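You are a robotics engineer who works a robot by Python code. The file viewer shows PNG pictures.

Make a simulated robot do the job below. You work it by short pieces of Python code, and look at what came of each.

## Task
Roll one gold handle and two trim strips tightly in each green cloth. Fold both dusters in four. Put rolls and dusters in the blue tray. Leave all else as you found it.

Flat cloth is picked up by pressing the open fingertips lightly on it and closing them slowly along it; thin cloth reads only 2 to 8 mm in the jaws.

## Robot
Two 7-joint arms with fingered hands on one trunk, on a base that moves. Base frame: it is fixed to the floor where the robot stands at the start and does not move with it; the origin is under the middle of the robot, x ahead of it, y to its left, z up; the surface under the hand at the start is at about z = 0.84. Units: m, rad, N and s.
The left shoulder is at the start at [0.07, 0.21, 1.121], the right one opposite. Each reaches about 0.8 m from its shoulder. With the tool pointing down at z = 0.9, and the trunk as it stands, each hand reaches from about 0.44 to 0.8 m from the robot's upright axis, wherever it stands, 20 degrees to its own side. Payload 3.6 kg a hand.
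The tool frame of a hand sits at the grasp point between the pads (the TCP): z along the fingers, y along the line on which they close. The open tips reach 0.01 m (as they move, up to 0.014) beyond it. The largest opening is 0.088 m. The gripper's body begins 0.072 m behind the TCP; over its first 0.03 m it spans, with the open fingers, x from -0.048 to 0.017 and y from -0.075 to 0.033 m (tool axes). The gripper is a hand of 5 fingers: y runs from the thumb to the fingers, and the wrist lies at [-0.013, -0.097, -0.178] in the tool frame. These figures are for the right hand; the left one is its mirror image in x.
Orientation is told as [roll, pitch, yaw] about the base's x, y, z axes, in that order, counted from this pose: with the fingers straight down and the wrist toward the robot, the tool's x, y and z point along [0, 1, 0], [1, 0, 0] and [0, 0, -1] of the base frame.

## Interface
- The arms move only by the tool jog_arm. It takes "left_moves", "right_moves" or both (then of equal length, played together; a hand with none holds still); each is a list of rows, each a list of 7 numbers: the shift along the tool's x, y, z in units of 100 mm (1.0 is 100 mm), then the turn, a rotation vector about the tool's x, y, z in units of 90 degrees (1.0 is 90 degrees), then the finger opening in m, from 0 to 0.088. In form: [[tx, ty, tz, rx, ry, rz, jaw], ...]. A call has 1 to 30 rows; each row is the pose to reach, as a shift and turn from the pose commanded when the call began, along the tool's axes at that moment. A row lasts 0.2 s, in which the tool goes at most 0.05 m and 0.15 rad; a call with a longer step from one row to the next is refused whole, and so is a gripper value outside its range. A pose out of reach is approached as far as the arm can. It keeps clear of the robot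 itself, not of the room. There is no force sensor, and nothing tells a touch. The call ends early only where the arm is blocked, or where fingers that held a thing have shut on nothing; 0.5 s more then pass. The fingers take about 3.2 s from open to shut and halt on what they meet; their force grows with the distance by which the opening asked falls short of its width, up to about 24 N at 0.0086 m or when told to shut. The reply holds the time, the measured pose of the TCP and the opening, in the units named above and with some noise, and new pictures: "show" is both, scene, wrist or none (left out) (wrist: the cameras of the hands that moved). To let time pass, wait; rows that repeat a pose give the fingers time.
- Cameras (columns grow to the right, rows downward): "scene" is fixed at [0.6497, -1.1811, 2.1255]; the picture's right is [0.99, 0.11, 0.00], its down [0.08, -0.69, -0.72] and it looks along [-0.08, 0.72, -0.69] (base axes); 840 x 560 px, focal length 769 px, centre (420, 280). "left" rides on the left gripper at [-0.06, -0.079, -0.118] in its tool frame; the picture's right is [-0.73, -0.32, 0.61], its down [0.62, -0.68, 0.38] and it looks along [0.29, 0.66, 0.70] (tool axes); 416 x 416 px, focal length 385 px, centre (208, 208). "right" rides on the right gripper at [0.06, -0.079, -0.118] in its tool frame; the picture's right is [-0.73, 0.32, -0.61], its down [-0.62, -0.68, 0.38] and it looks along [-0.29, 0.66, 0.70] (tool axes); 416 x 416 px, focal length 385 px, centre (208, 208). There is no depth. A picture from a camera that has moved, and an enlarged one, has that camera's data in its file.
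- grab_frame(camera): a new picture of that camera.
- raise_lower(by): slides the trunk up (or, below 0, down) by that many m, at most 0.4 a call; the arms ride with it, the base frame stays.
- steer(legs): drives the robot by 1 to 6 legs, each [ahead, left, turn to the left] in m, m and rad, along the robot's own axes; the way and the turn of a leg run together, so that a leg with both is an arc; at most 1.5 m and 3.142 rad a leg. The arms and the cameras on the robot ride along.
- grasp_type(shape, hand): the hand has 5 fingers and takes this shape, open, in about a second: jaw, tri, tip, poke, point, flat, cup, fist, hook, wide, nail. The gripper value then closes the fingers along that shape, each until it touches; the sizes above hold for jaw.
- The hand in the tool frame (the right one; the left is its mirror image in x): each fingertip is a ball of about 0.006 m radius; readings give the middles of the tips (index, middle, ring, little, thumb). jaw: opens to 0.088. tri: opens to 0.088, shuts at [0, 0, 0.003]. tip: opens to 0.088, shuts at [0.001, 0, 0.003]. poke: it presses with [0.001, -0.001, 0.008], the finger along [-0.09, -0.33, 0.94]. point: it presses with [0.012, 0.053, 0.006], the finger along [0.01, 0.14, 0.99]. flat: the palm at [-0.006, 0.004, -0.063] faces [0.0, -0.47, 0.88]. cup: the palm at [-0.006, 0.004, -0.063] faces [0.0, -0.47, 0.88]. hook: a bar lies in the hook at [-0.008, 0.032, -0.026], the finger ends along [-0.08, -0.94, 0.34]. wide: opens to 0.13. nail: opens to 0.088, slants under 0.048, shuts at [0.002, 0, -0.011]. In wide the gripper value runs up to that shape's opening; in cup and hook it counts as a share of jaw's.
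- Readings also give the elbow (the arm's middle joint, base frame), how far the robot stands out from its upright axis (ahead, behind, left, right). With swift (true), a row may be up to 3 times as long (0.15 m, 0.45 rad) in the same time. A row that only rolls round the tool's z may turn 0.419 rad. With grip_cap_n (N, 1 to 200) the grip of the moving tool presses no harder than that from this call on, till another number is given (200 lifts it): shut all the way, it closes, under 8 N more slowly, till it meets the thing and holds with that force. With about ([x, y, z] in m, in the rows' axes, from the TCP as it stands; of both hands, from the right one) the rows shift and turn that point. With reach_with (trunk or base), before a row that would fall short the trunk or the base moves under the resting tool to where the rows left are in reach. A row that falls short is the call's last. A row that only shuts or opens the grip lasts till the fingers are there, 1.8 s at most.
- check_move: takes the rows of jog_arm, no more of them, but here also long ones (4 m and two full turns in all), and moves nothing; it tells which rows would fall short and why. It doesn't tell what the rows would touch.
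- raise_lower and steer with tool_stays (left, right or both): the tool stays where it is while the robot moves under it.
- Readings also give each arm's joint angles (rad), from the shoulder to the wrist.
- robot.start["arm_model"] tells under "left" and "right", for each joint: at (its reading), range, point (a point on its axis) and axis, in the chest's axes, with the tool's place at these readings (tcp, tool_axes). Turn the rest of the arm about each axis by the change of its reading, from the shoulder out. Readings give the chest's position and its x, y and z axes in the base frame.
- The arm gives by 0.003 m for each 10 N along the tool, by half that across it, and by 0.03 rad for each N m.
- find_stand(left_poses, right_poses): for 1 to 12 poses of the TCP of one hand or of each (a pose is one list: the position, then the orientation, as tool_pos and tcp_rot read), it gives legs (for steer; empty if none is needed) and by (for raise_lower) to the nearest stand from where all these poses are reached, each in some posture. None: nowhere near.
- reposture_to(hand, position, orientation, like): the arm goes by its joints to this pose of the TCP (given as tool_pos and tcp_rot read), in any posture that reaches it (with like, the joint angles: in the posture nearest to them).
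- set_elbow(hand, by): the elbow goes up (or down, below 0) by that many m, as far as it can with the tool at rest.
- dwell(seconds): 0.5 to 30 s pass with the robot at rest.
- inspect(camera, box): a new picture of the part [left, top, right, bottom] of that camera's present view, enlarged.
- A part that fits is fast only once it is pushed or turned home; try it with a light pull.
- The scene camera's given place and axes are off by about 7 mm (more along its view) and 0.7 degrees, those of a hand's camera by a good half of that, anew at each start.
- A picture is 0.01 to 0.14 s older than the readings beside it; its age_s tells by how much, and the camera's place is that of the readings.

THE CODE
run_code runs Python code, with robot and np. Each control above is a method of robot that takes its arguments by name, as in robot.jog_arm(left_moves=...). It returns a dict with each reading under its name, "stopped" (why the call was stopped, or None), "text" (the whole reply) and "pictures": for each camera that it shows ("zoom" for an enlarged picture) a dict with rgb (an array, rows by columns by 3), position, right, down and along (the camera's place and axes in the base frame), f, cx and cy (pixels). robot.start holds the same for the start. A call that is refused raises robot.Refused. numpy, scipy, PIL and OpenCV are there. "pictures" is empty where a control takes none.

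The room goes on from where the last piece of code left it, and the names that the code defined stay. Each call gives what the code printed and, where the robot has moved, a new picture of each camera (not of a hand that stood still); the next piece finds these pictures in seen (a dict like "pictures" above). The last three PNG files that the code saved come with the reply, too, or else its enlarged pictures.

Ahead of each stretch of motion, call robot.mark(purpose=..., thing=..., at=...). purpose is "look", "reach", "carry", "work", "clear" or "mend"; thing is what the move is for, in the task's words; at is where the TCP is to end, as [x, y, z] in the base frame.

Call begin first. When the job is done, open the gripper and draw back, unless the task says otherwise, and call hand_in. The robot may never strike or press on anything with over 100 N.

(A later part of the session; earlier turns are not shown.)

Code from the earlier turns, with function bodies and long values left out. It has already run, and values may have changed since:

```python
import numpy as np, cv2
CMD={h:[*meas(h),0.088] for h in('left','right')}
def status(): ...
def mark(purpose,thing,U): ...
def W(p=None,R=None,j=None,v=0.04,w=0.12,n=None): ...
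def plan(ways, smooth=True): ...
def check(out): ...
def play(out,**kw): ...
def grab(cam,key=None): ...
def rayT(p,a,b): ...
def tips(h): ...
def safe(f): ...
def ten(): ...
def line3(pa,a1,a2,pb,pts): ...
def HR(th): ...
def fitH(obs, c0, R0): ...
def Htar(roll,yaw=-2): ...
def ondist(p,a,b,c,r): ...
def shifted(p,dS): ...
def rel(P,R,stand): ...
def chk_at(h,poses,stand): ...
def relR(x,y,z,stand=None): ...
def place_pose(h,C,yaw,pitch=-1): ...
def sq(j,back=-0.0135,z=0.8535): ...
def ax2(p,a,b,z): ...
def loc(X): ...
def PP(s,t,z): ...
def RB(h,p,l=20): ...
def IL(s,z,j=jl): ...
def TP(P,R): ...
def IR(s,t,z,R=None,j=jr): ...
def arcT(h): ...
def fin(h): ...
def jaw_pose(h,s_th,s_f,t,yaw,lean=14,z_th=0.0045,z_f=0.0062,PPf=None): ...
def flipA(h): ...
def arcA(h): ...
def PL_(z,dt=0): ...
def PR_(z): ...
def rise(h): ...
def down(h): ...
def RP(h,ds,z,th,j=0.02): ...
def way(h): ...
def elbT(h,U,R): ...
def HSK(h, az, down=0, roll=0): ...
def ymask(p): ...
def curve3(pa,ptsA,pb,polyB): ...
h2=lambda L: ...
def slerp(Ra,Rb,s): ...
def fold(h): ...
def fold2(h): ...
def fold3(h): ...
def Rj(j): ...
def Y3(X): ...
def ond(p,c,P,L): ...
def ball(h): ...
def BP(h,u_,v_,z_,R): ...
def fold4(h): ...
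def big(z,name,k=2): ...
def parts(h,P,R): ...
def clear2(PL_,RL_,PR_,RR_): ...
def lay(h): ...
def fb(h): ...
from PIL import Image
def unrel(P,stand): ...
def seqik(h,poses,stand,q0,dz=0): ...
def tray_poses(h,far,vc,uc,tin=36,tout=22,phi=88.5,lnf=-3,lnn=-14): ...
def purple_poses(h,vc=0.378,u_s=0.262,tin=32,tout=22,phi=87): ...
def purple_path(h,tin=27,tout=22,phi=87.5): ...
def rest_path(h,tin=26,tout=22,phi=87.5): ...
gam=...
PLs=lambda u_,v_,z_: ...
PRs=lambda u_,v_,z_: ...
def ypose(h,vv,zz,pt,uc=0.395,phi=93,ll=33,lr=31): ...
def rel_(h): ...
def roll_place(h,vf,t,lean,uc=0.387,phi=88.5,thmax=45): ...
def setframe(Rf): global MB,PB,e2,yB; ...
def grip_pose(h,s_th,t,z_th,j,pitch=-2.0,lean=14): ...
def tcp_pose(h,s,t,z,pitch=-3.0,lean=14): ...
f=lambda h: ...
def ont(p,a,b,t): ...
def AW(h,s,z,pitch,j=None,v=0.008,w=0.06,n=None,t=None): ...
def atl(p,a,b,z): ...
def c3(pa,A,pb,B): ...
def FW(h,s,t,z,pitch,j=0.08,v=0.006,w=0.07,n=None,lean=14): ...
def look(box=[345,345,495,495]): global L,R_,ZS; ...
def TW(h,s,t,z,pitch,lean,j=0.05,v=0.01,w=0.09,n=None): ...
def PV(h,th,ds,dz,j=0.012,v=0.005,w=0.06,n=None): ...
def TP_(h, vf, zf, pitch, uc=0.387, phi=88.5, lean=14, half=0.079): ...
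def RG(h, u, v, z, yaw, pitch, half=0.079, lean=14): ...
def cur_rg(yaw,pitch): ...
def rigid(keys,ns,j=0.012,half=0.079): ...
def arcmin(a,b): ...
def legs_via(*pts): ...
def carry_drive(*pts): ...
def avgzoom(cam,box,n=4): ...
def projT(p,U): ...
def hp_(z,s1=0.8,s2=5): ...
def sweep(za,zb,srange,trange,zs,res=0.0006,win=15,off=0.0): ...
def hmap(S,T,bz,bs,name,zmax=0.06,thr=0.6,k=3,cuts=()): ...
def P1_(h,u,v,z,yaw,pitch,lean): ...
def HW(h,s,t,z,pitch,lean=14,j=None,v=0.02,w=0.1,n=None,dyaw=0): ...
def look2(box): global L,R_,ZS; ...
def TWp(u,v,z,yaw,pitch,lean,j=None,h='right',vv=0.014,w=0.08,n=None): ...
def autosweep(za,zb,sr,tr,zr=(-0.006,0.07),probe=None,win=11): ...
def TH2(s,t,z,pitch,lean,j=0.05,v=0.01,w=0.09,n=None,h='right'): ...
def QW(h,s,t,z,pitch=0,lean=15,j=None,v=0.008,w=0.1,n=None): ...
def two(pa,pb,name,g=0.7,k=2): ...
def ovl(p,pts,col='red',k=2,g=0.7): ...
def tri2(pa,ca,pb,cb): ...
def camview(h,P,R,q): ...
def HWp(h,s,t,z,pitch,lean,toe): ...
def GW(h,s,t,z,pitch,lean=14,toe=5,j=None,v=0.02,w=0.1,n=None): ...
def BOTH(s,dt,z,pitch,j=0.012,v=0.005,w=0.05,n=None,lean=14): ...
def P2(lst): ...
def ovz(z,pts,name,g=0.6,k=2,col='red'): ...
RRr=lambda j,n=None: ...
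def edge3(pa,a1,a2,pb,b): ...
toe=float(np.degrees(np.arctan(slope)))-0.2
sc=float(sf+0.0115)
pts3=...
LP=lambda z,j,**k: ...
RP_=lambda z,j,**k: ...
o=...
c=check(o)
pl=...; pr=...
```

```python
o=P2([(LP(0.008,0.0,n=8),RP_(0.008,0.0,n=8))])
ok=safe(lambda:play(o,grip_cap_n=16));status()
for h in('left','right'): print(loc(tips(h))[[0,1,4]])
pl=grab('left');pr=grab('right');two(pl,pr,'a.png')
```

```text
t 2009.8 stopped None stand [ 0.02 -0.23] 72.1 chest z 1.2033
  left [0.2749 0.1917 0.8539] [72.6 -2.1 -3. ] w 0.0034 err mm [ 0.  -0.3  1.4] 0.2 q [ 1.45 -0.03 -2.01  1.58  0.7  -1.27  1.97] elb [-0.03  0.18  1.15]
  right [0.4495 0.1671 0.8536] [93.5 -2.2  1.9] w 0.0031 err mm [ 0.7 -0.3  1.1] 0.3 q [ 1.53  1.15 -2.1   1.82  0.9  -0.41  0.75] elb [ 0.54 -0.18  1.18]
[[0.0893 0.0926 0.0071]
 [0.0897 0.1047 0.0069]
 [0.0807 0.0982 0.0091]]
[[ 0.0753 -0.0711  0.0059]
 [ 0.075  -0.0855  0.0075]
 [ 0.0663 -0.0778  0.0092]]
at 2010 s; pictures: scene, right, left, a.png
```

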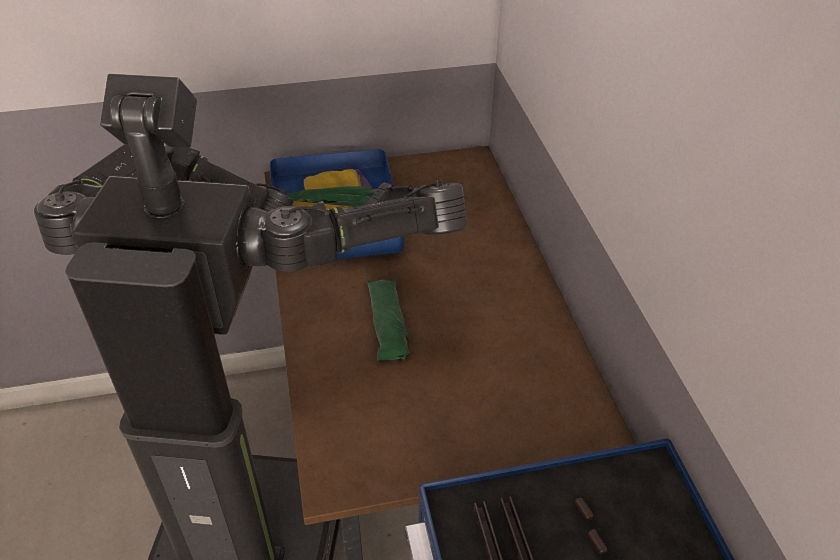

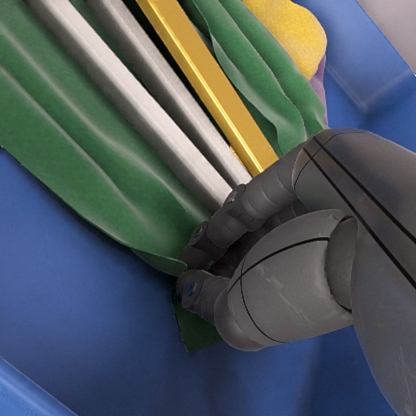

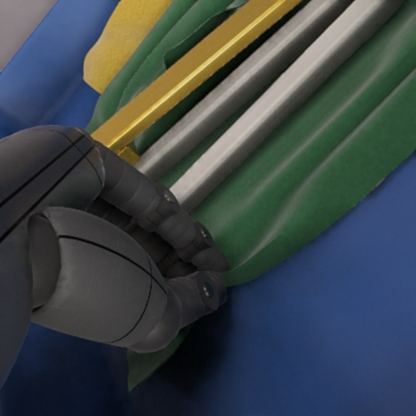

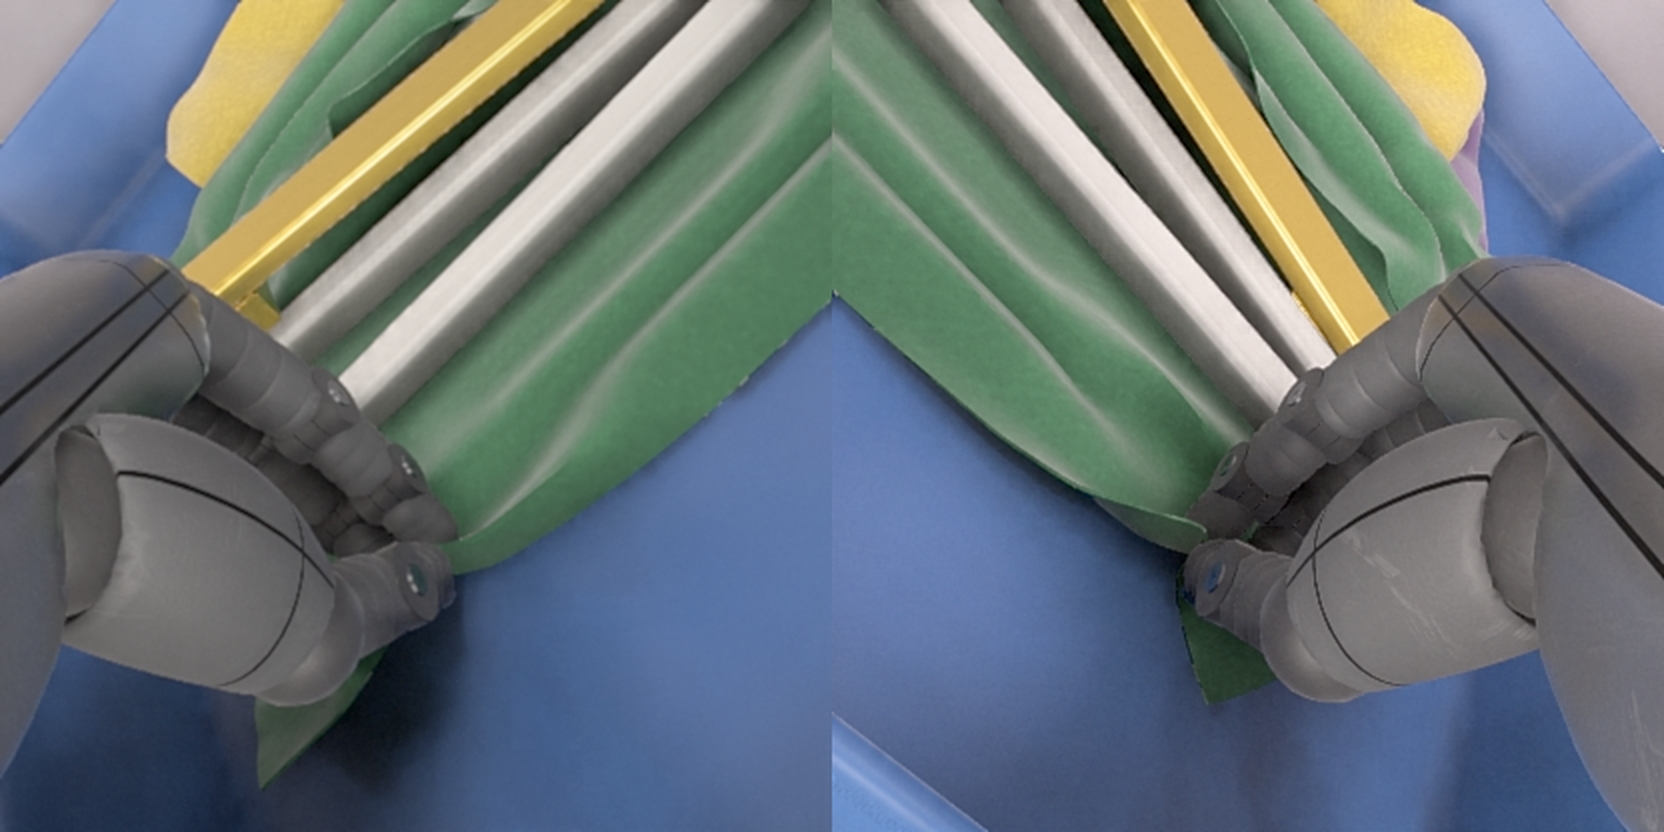

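```python
mark('work','green cloth of the first roll',PP(0.075,0.01,0.04))
o=P2([(GW('left',0.080,0.0985,0.014,0,3,14,j=0.0,v=0.003),GW('right',0.066,-0.0775,0.014,0,2,7,j=0.0,v=0.003)),
      (GW('left',0.063,0.099,0.020,4,4,14,j=0.0,v=0.004),GW('right',0.051,-0.078,0.020,4,4,7,j=0.0,v=0.004)),
      (GW('left',0.084,0.100,0.040,14,7,12,j=0.0,v=0.005),GW('right',0.070,-0.079,0.040,14,7,7,j=0.0,v=0.005))])
print(min(clear2(a[0],a[1],b[0],b[1])[0] for a,b in zip(o['left'],o['right'])))
c=check(o);print(c[:30])
if c.startswith('every row'):
    ok=safe(lambda:play(o));status()
    pl=grab('left');pr=grab('right')
    a=ovl(pl,pts3);b=ovl(pr,pts3);c=Image.new('RGB',(a.width*2,a.height));c.paste(a,(0,0));c.paste(b,(a.width,0));c.save('a.png')
```

```text
(0.098, 'cam', 'cam')
every row is in reach
left fin
t 2013.3 stopped None stand [ 0.02 -0.23] 72.1 chest z 1.2032
  left [0.2733 0.1932 0.8842] [74.6 13.9 -6.9] w 0.0028 err mm [ 0.3 -0.5 -0.3] 0.2 q [ 1.46  0.06 -1.84  1.52  1.04 -1.21  1.74] elb [-0.05  0.19  1.16]
  right [0.4514 0.1689 0.8846] [93.7 13.9  6.8] w 0.0019 err mm [ 0.5 -0.4  0.1] 0.2 q [ 1.69  1.04 -2.13  1.68  1.57 -0.69  0.3 ] elb [ 0.54 -0.14  1.21]
at 2013 s; pictures: scene, right, left, a.png
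```

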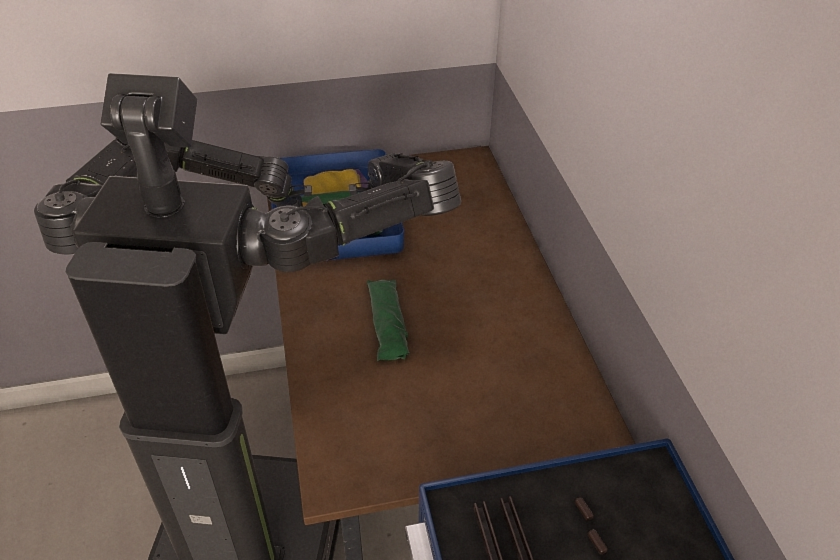

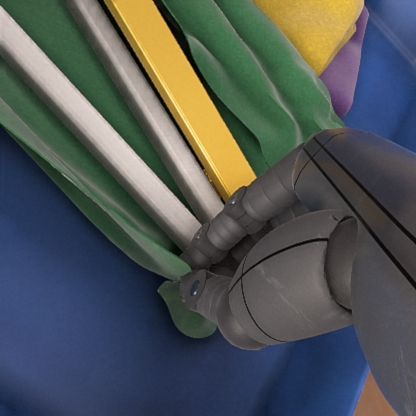

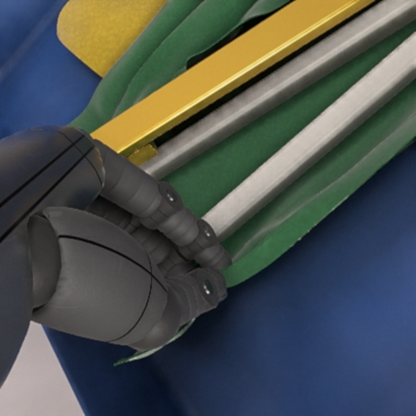

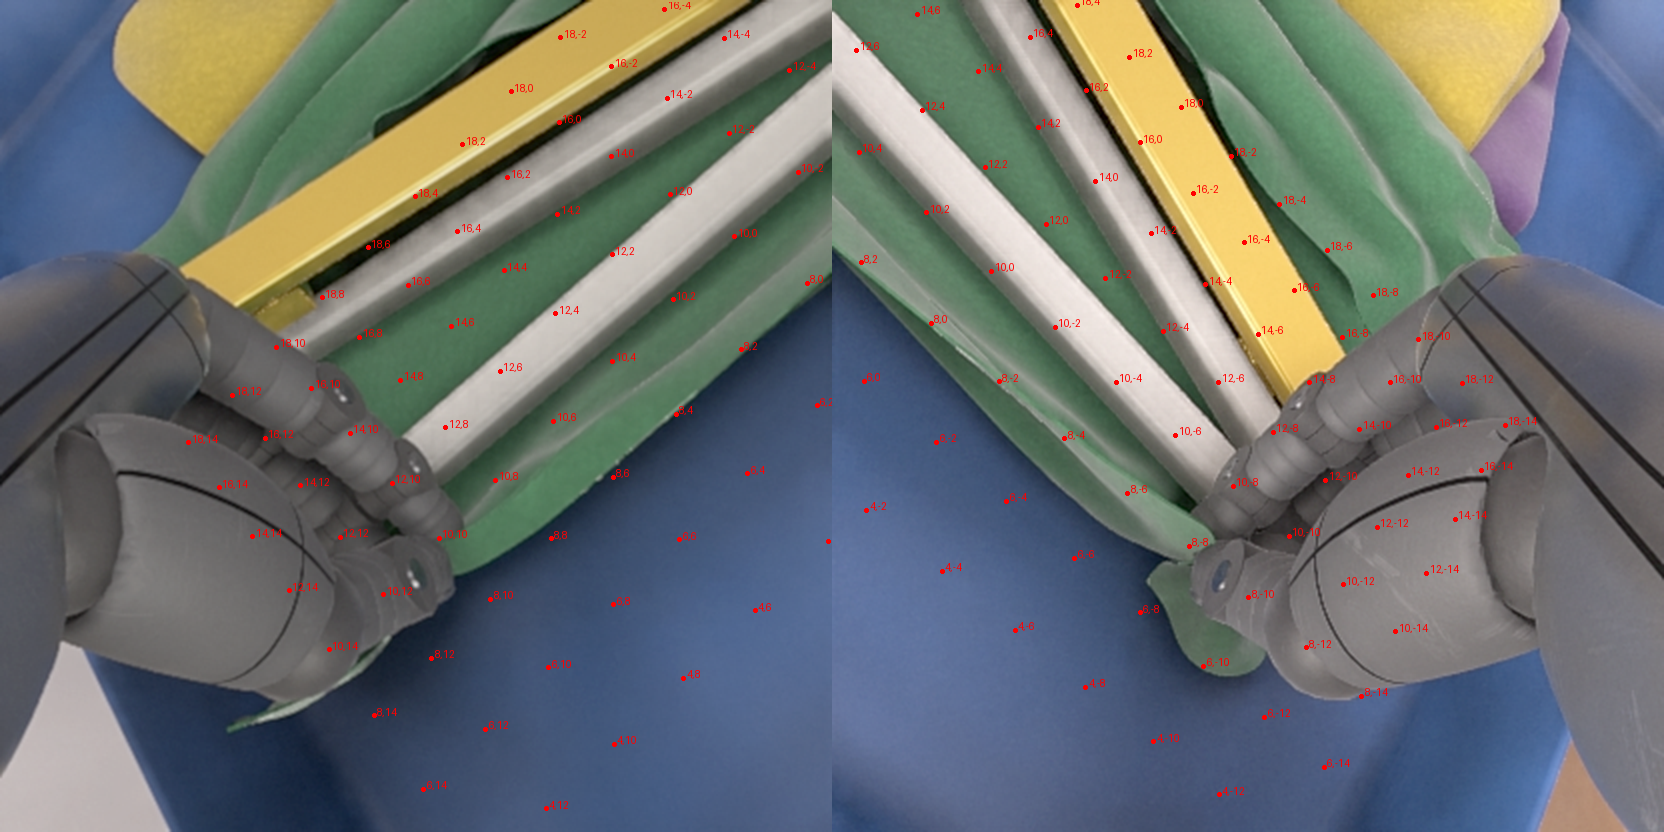

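```python
za=avgzoom('left',[60,0,416,300],n=2);za['rgb']=za['g'].astype(np.uint8);gam(za,'a.png',0.6,2)
zb=avgzoom('right',[0,0,356,300],n=2);zb['rgb']=zb['g'].astype(np.uint8);gam(zb,'b.png',0.6,2)
print('handle front edge',[list(atl(pl,*c,0.023)) for c in((92,134),(200,60),(290,1))],[list(atl(pr,*c,0.023)) for c in((152,2),(255,177))])
print('front strip rear-top',[list(atl(pl,*c,0.013)) for c in((155,172),(300,78),(410,5))],[list(atl(pr,*c,0.013)) for c in((80,10),(212,215))])
print('rear strip front-top',[list(atl(pl,*c,0.012)) for c in((203,218),(410,35))],[list(atl(pr,*c,0.012)) for c in((2,7),(198,218))])
print('yellow L corner',atl(pl,57,35,0.006),atl(pl,100,77,0.006))
```

```text
handle front edge [[np.float64(0.2083), np.float64(0.1015), np.float64(0.023)], [np.float64(0.1836), np.float64(0.0298), np.float64(0.023)], [np.float64(0.1649), np.float64(-0.0199), np.float64(0.023)]] [[np.float64(0.1754), np.float64(0.0225), np.float64(0.023)], [np.float64(0.139), np.float64(-0.0778), np.float64(0.023)]]
front strip rear-top [[np.float64(0.1624), np.float64(0.0901), np.float64(0.013)], [np.float64(0.1356), np.float64(0.0054), np.float64(0.013)], [np.float64(0.1193), np.float64(-0.0487), np.float64(0.013)]] [[np.float64(0.1466), np.float64(0.0435), np.float64(0.013)], [np.float64(0.1107), np.float64(-0.0737), np.float64(0.013)]]
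rear strip front-top [[np.float64(0.1211), np.float64(0.0876), np.float64(0.012)], [np.float64(0.1092), np.float64(-0.0371), np.float64(0.012)]] [[np.float64(0.1176), np.float64(0.0636), np.float64(0.012)], [np.float64(0.1047), np.float64(-0.0691), np.float64(0.012)]]
yellow L corner [0.3334 0.0773 0.006 ] [0.2604 0.076  0.006 ]
at 2013 s; pictures: a.png, b.png
```

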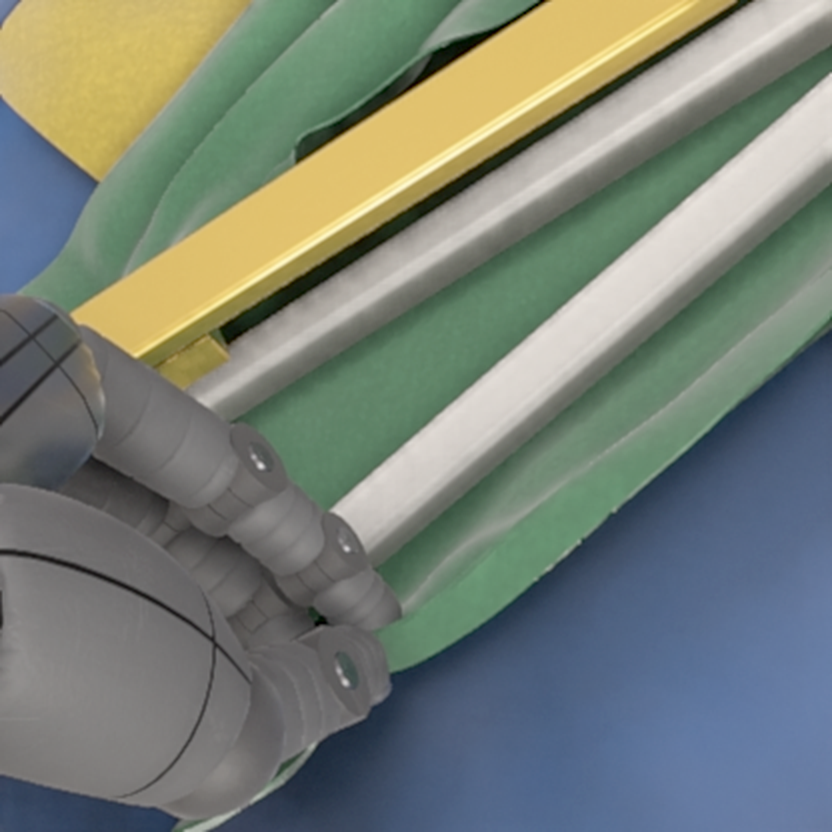

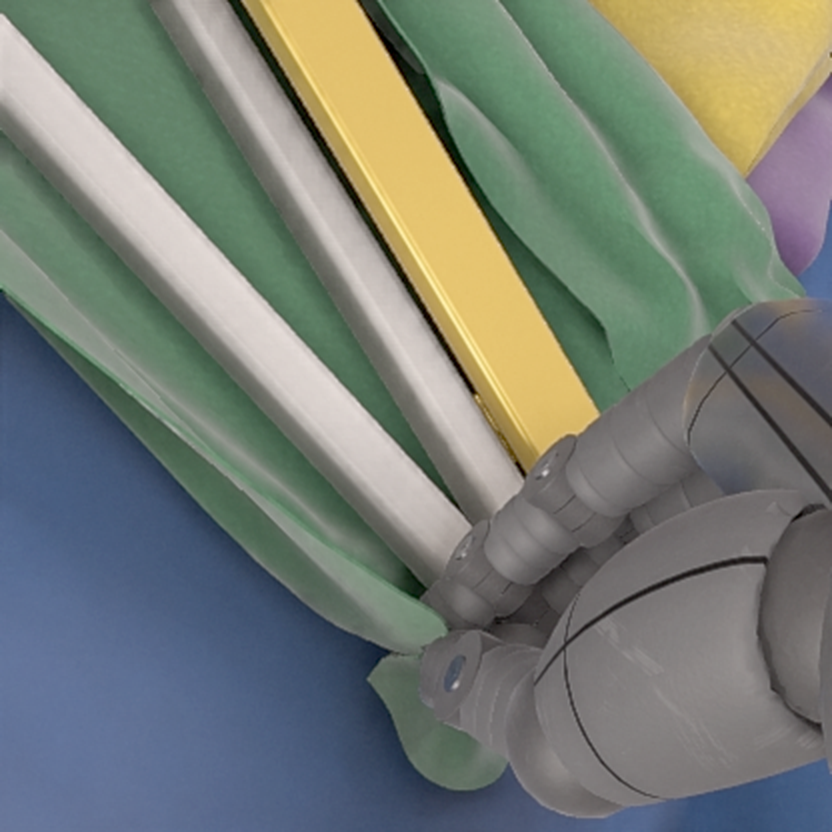

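```python
mark('mend','gold handle',PP(0.225,0.10,0.03))
o=plan({'left':[GW('left',0.084,0.100,0.040,14,7,12,j=0.022,n=4),GW('left',0.090,0.100,0.068,15,7,13,j=0.022,v=0.01),GW('left',0.222,0.100,0.060,22,5,16,j=0.006,v=0.02)]})
print(min(clear2(x[0],x[1],CMD['right'][0],CMD['right'][1])[0] for x in o['left']))
c=check(o);print(c[:30])
if c.startswith('every row'):
    ok=safe(lambda:play(o));status();print(loc(tips('left')))
    pl=grab('left');pr=grab('right')
    pts4=[(s,t,0.008) for s in np.arange(0.10,0.281,0.02) for t in np.arange(-0.14,0.15,0.02)]
    a=ovl(pl,pts4);b=ovl(pr,pts4);c=Image.new('RGB',(a.width*2,a.height));c.paste(a,(0,0));c.paste(b,(a.width,0));c.save('a.png')
```

```text
(0.106, 'cam', 'cam')
every row is in reach
left fin
t 2017.2 stopped None stand [ 0.02 -0.23] 72.1 chest z 1.2036
  left [0.2813 0.332  0.9045] [70.8 22.  -4.9] w 0.0087 err mm [ 0.3  0.6 -0. ] 0.1 q [ 1.42 -0.14 -1.67  0.64  1.4  -1.17  0.85] elb [0.   0.16 1.16]
  right [0.4513 0.1691 0.8845] [93.6 13.9  6.8] w 0.0019 err mm [ 0.4 -0.2 -0. ] 0.2 q [ 1.69  1.04 -2.13  1.69  1.57 -0.69  0.3 ] elb [ 0.54 -0.14  1.21]
[[0.2282 0.0928 0.0547]
 [0.2321 0.1057 0.0525]
 [0.2368 0.1193 0.0538]
 [0.2445 0.1314 0.0622]
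 [0.2147 0.1007 0.0607]]
at 2017 s; pictures: scene, left, a.png
```

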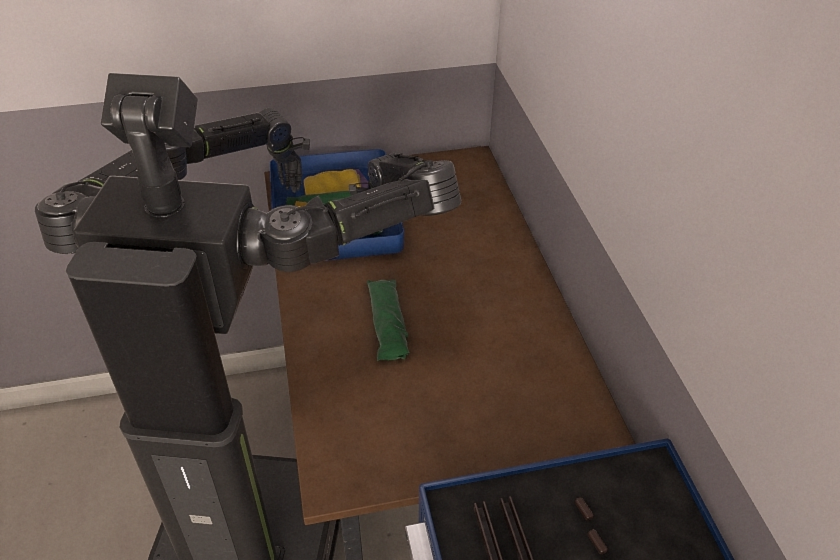

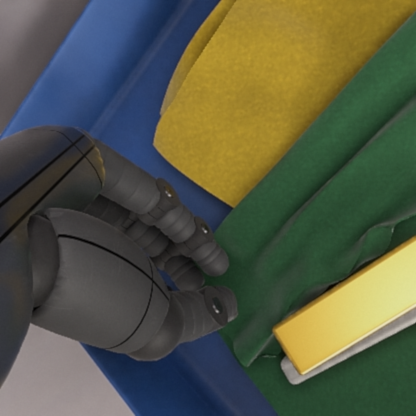

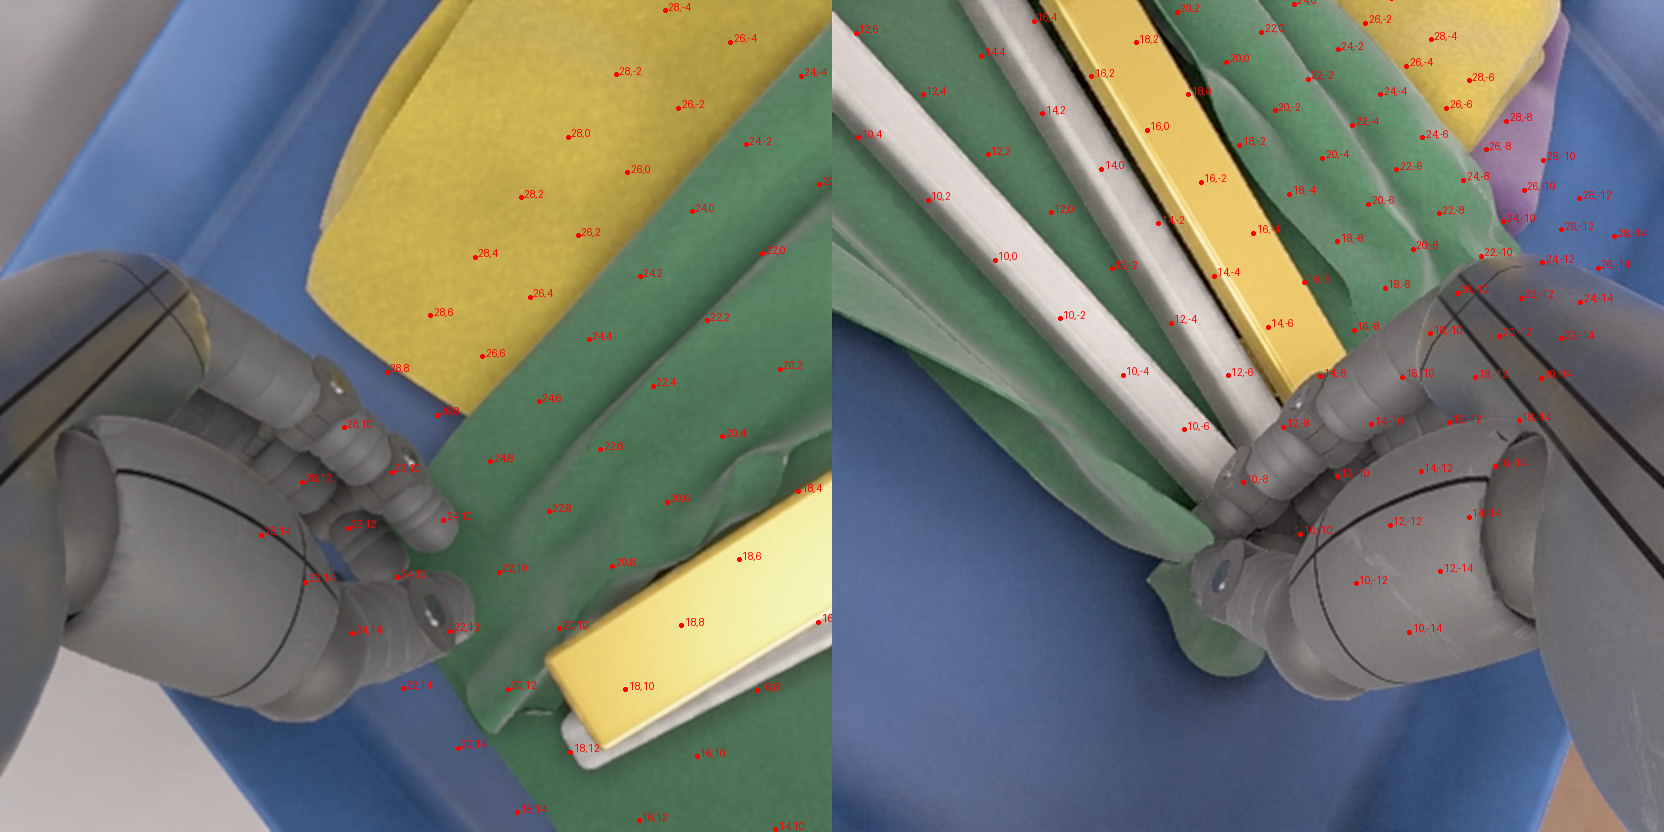

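```python
z=avgzoom('left',[226,276,366,416],n=3);z['rgb']=z['g'].astype(np.uint8);gam(z,'a.png',0.55,2)
z2=avgzoom('right',[0,0,200,200],n=3);z2['rgb']=z2['g'].astype(np.uint8);gam(z2,'b.png',0.55,2)
def line_plane(pa,a1,a2,o2,d3):
    o,d1=rayT(pa,*a1);_,d2=rayT(pa,*a2);n=np.cross(d1,d2);return loc(o2+d3*((o-o2)@n)/(d3@n))
# handle corners now, cut with the plane of its front edge seen from behind just before
print('FL corner',line_plane(za,(72/2,318/2),(545/2,2/2),*rayT(pl,273,329)))
for zz in(0.024,0.03,0.036): print(zz,atl(pl,273,329,zz),atl(pl,302,374,zz))
print('strip end',atl(pl,281,362,0.012),atl(pl,293,384,0.012),atl(pl,415,322,0.012))
```

```text
FL corner [0.1958 0.101  0.0335]
0.024 [0.1967 0.1035 0.024 ] [0.1758 0.1089 0.024 ]
0.03 [0.1961 0.1019 0.03  ] [0.176  0.1072 0.03  ]
0.036 [0.1956 0.1004 0.036 ] [0.1762 0.1054 0.036 ]
strip end [0.1854 0.1154 0.012 ] [0.1755 0.1188 0.012 ] [0.1563 0.062  0.012 ]
at 2017 s; pictures: a.png, b.png
```

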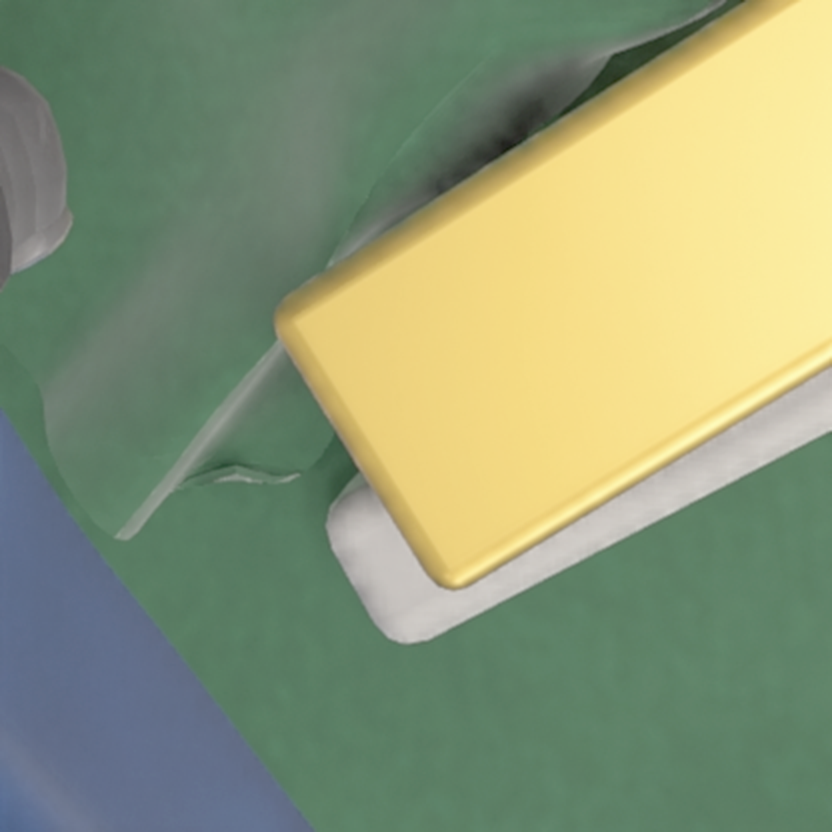

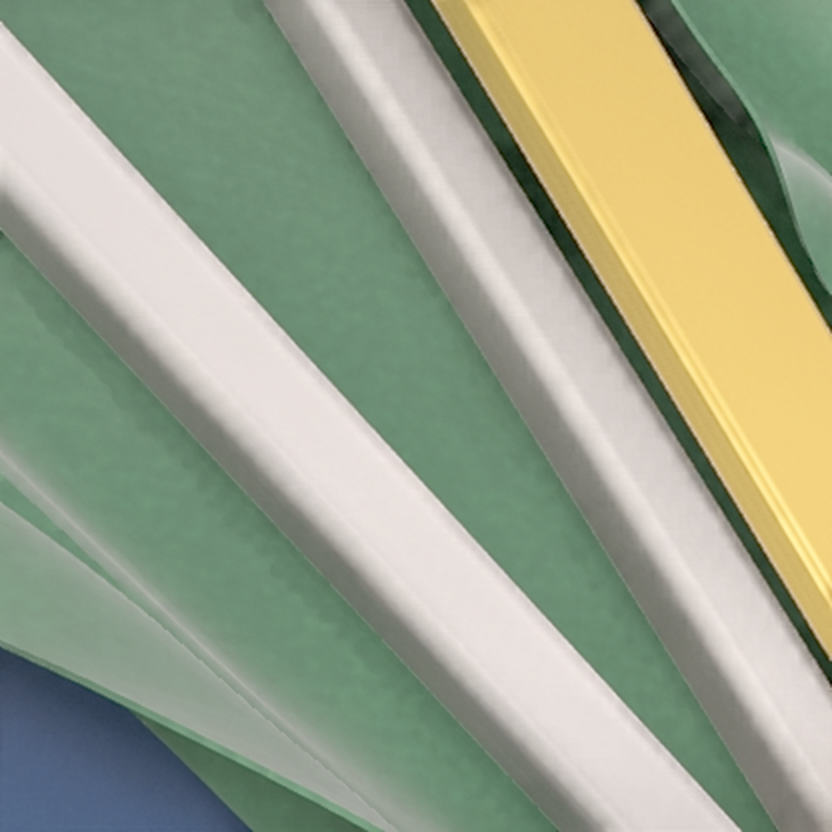

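```python
def MW(h,s,t,z,pitch,lean,toe,j,v=0.006,w=0.07,n=None):
    R=HWp(h,0,0,0,pitch,lean,toe)[1];m=np.array([0.009 if h=='left' else -0.009,(j+0.012)/2,0.0035])
    return W(PP(s,t,z)-R@m,R,j,v=v,w=w,n=n)
mark('mend','gold handle',PP(0.12,0.10,0.025))
o=plan({'left':[MW('left',0.212,0.109,0.052,25,2,16,0.05,n=6),MW('left',0.206,0.109,0.030,25,2,16,0.05),MW('left',0.199,0.110,0.0130,25,2,16,0.05,v=0.005),MW('left',0.168,0.113,0.0125,25,2,12,0.05,v=0.004)]})
print(min(clear2(x[0],x[1],CMD['right'][0],CMD['right'][1])[0] for x in o['left']))
c=check(o);print(c[:30])
if c.startswith('every row'):
    ok=safe(lambda:play(o));status();print(loc(tips('left')))
    pl=grab('left');pr=grab('right')
    a=ovl(pl,pts4);b=ovl(pr,pts4);c=Image.new('RGB',(a.width*2,a.height));c.paste(a,(0,0));c.paste(b,(a.width,0));c.save('a.png')
```

```text
(0.134, 'cam', 'cam')
every row is in reach
left fin
t 2022.3 stopped None stand [ 0.02 -0.23] 72.1 chest z 1.2036
  left [0.2663 0.2508 0.8738] [74.5 24.8 -2.1] w 0.0484 err mm [-0.1  0.4  0.2] 0.3 q [ 1.38 -0.   -1.72  1.11  1.27 -1.25  1.25] elb [-0.04  0.18  1.14]
  right [0.4513 0.1691 0.8844] [93.6 13.9  6.8] w 0.0019 err mm [ 0.4 -0.2 -0.1] 0.2 q [ 1.69  1.04 -2.13  1.68  1.57 -0.69  0.3 ] elb [ 0.54 -0.14  1.21]
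[[0.1657 0.0993 0.0136]
 [0.168  0.1135 0.0126]
 [0.1731 0.1268 0.0163]
 [0.1814 0.1373 0.0233]
 [0.1108 0.1159 0.0411]]
at 2022 s; pictures: scene, left, a.png
```

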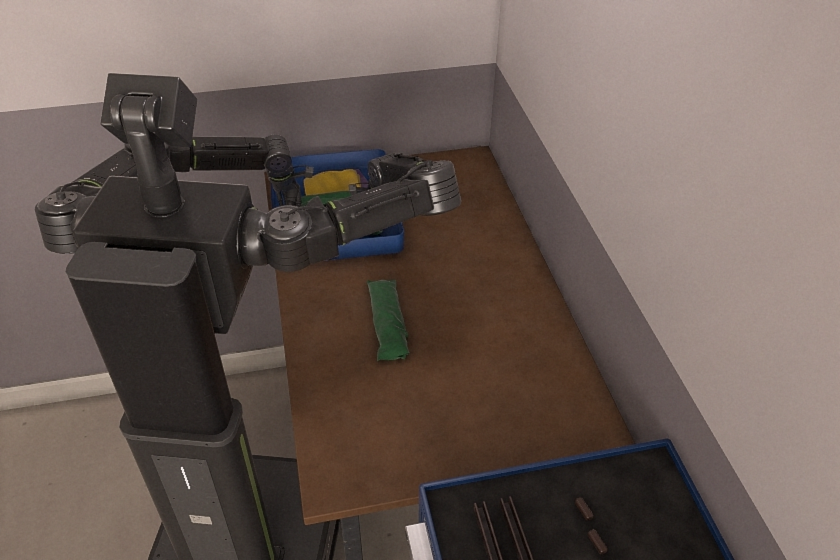

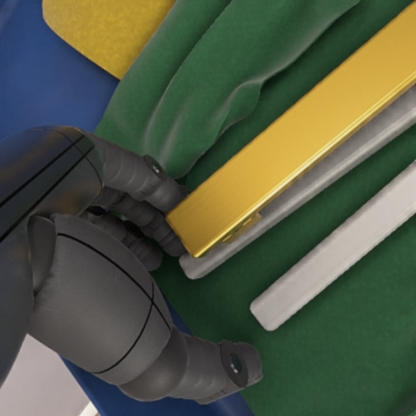

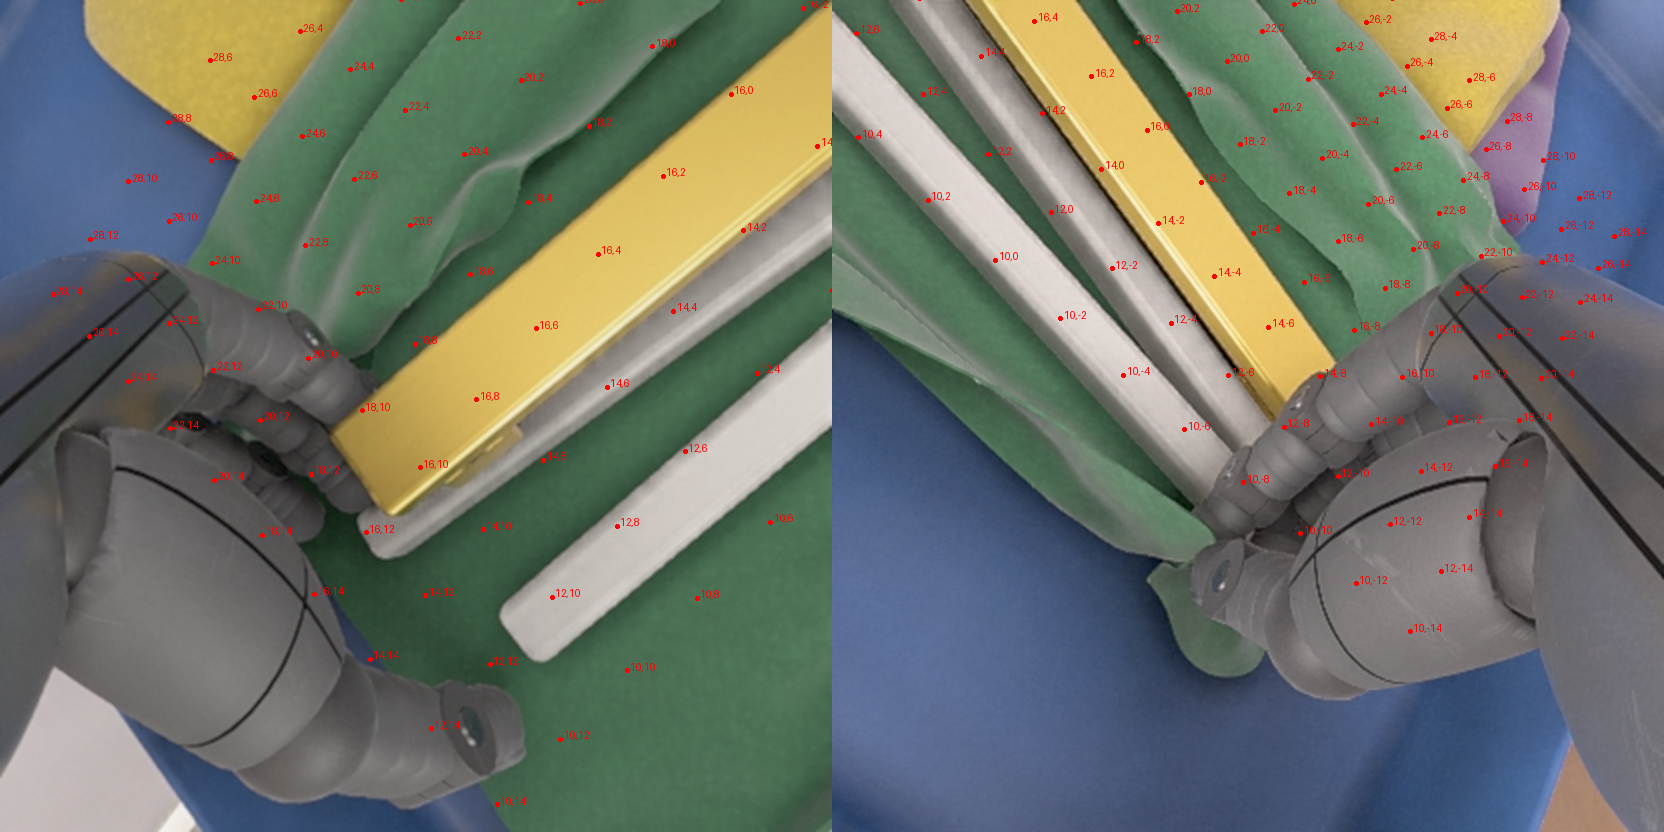

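```python
import inspect as _ins
status()
pl=grab('left'); pr=grab('right')
two(pl,pr,'a.png')
```

```text
t 2022.3 stopped None stand [ 0.02 -0.23] 72.1 chest z 1.2036
  left [0.2663 0.2508 0.8738] [74.5 24.8 -2.1] w 0.0484 err mm [-0.1  0.4  0.2] 0.3 q [ 1.38 -0.   -1.72  1.11  1.27 -1.25  1.25] elb [-0.04  0.18  1.14]
  right [0.4513 0.1691 0.8844] [93.6 13.9  6.8] w 0.0019 err mm [ 0.4 -0.2 -0.1] 0.2 q [ 1.69  1.04 -2.13  1.68  1.57 -0.69  0.3 ] elb [ 0.54 -0.14  1.21]
at 2022 s; pictures: a.png
```

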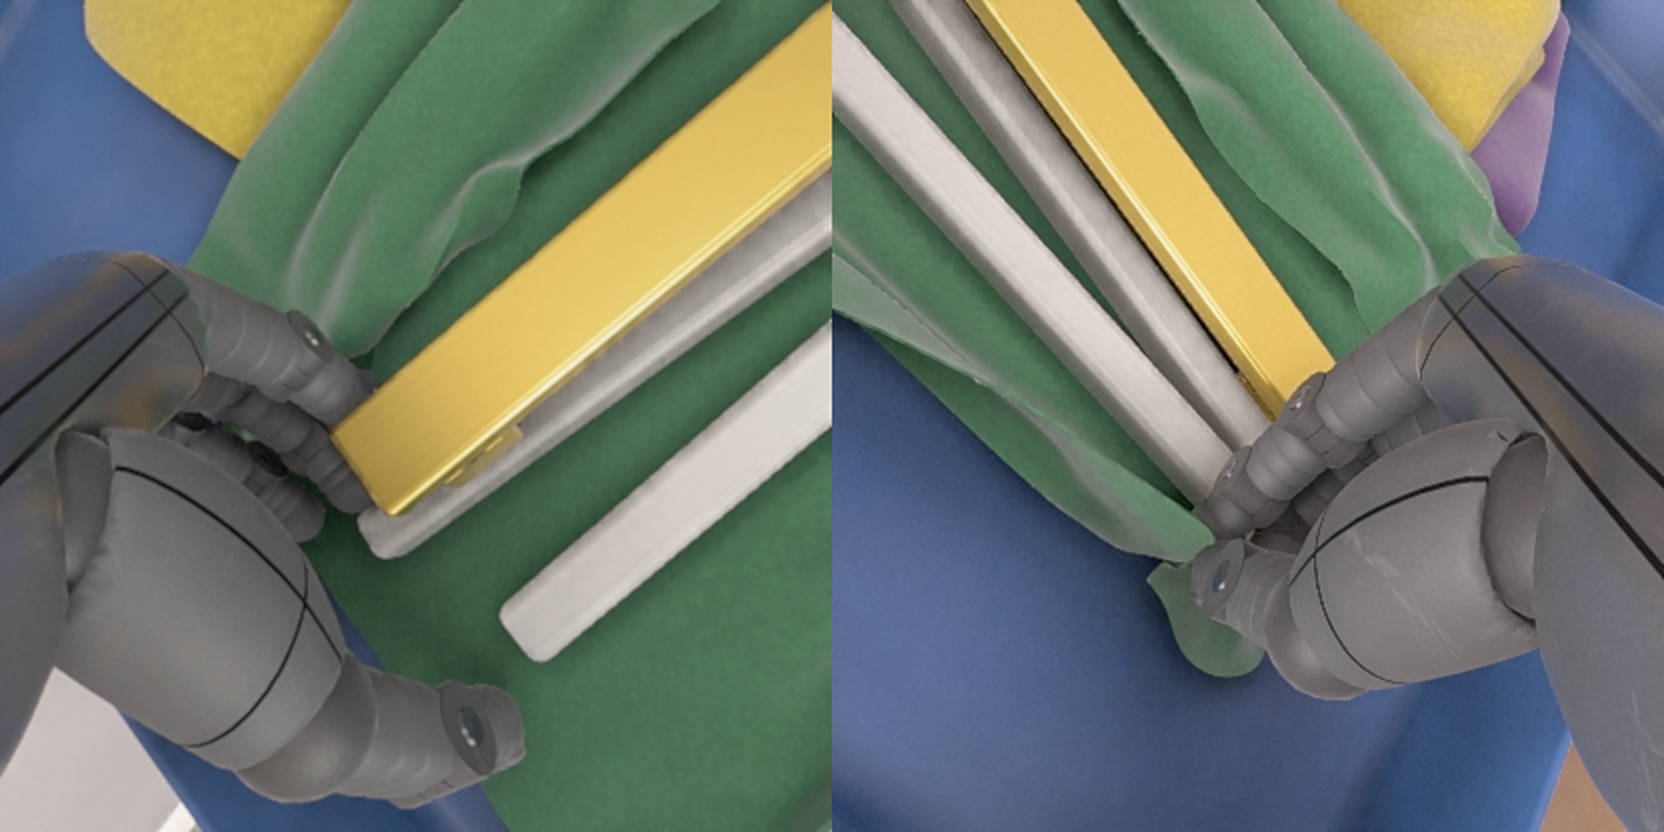

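```python
mark('work','close up the row of handle and strips on the green cloth',PP(0.12,0.115,0.03))
out=plan({'left':[MW('left',0.146,0.115,0.0125,25,2,9,0.05,v=0.008)]})
c=check(out); print(c[:200])
if c.startswith('every row'):
    play(out); status()
    print(np.round([loc(x) for x in tips('left')],4))
    pl=grab('left'); pr=grab('right'); two(pl,pr,'a.png')
```

```text
every row is in reach
left fingertips at the last pose, as now bent (base frame): [[0.181, 0.328, 0.858], [0.167, 0.326, 0.857], [0.153, 0.326, 0.86], [0.14, 0.33, 0.867], [0.182, 0.271, 0.885]]
t 2023.4 stopped None stand [ 0.02 -0.23] 72.1 chest z 1.2027
  left [0.2646 0.2289 0.8734] [77.6 24.9 -2. ] w 0.0484 err mm [-0.   0.3 -0.2] 0.1 q [ 1.42  0.01 -1.77  1.22  1.28 -1.25  1.41] elb [-0.04  0.18  1.15]
  right [0.4514 0.1691 0.8843] [93.6 13.9  6.8] w 0.0019 err mm [ 0.5 -0.2 -0.2] 0.2 q [ 1.69  1.04 -2.13  1.69  1.57 -0.69  0.3 ] elb [ 0.54 -0.14  1.21]
[[0.1442 0.1012 0.0132]
 [0.1458 0.1154 0.0122]
 [0.1502 0.129  0.0159]
 [0.1579 0.1399 0.0229]
 [0.0886 0.1148 0.0407]]
at 2023 s; pictures: scene, left, a.png
```

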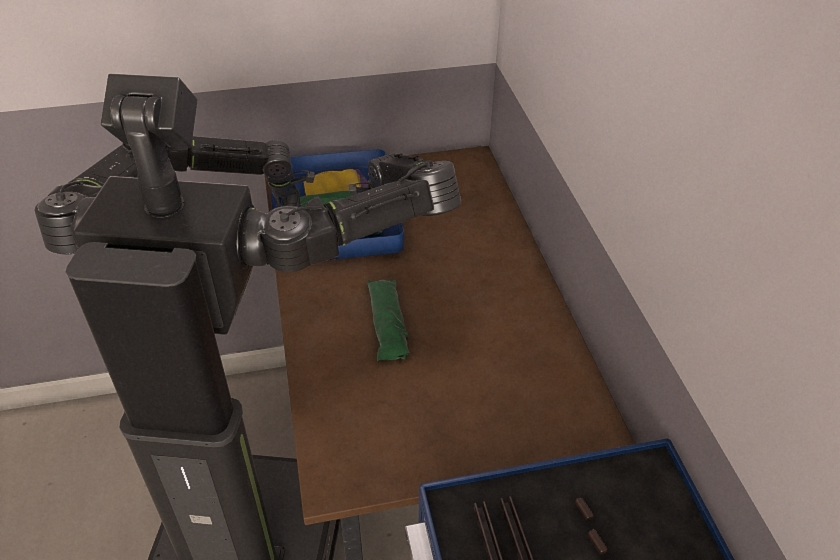

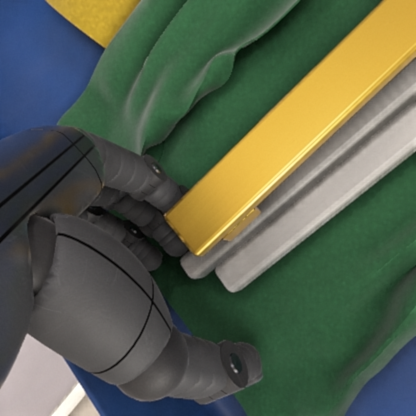

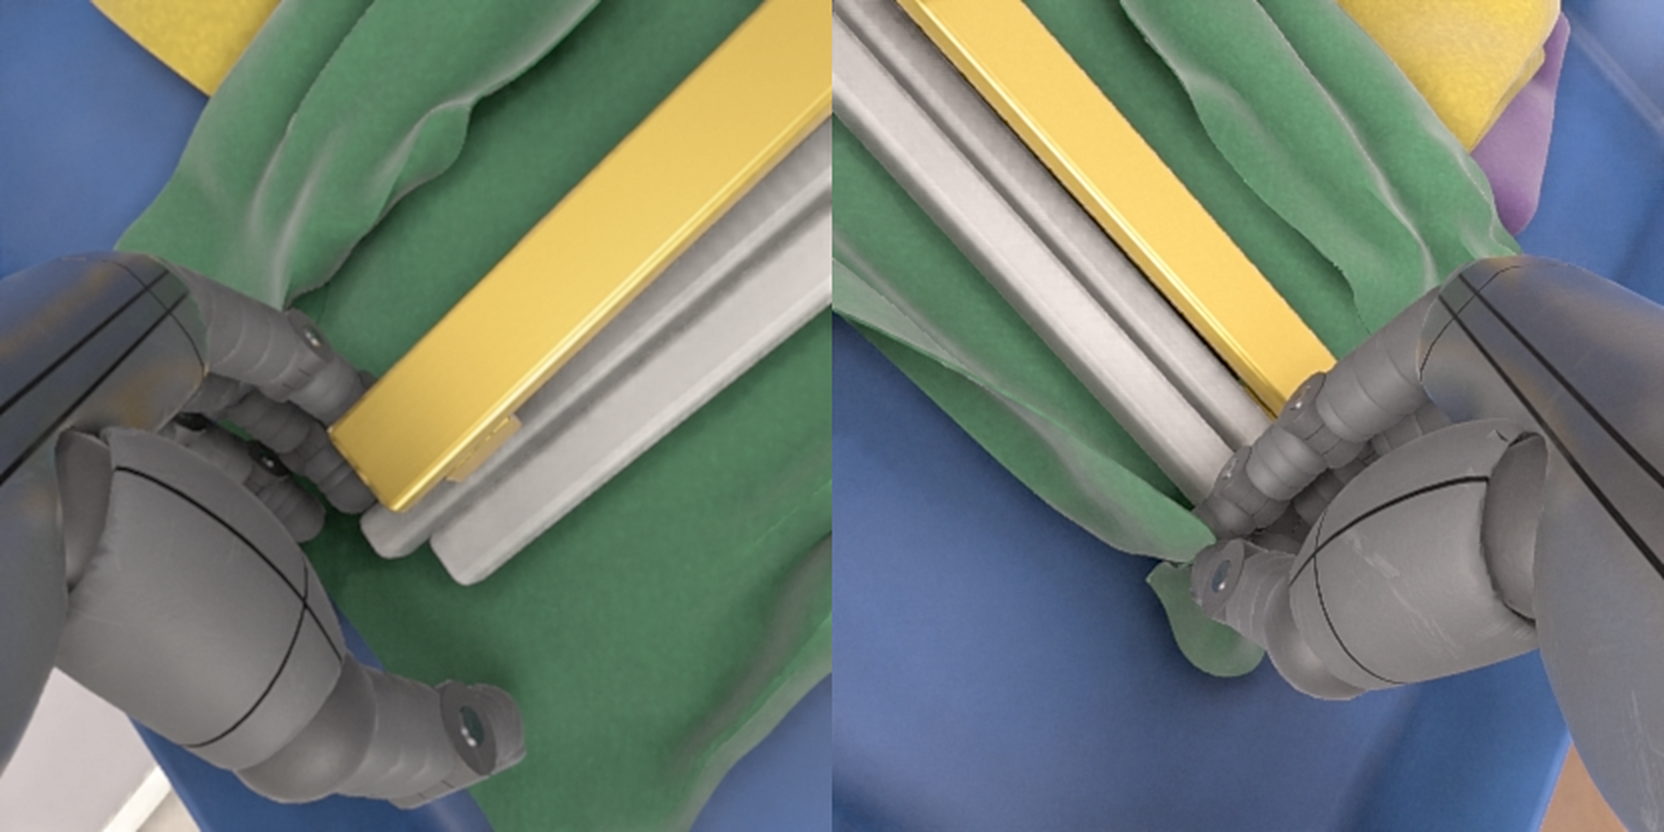

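```python
print([np.round(atl(pl,c_,r_,0.004),3) for c_,r_ in [(350,415),(380,375),(415,345),(252,410),(190,335)]])
mark('reach','near edge of the green cloth',PP(0.062,0.095,0.05))
ws=[MW('left',0.151,0.115,0.016,25,2,9,0.05,v=0.015),MW('left',0.152,0.113,0.052,23,2,9,0.05,v=0.04),
    GW('left',0.085,0.098,0.066,10,3,13,0.03,v=0.04,w=0.12),GW('left',0.066,0.095,0.05,2,3,14,0.021,v=0.03,w=0.12)]
out=plan({'left':ws})
c=check(out); print(c[:200])
PL,RL=HWp('left',0.066,0.095,0.05,2,3,14); print(clear2(PL,RL,CMD['right'][0],CMD['right'][1]))
if c.startswith('every row'):
    play(out); status()
    pl=grab('left'); pr=grab('right'); two(pl,pr,'a.png')
```

```text
[array([0.049, 0.11 , 0.004]), array([0.053, 0.091, 0.004]), array([0.053, 0.074, 0.004]), array([0.073, 0.141, 0.004]), array([0.114, 0.142, 0.004])]
every row is in reach
left fingertips at the last pose, as now bent (base frame): [[0.212, 0.285, 0.891], [0.198, 0.285, 0.89], [0.184, 0.284, 0.892], [0.171, 0.287, 0.901], [0.208, 0.222, 0.893]]
[(0.108, 'cam', 'cam'), (0.167, 'palm', 'cam'), (0.168, 'mid', 'cam'), (0.174, 'tcp', 'tcp')]
t 2025.2 stopped None stand [ 0.02 -0.23] 72.1 chest z 1.2039
  left [0.2771 0.1747 0.8944] [72.5  2.1 -3.3] w 0.022 err mm [ 0.1 -0.6 -0.1] 0.4 q [ 1.55 -0.02 -1.96  1.66  0.87 -1.29  1.94] elb [-0.03  0.18  1.19]
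  right [0.4513 0.1692 0.8843] [93.6 13.9  6.8] w 0.0019 err mm [ 0.4 -0.1 -0.2] 0.2 q [ 1.69  1.04 -2.13  1.68  1.57 -0.69  0.3 ] elb [ 0.54 -0.14  1.21]
at 2025 s; pictures: scene, left, a.png
```

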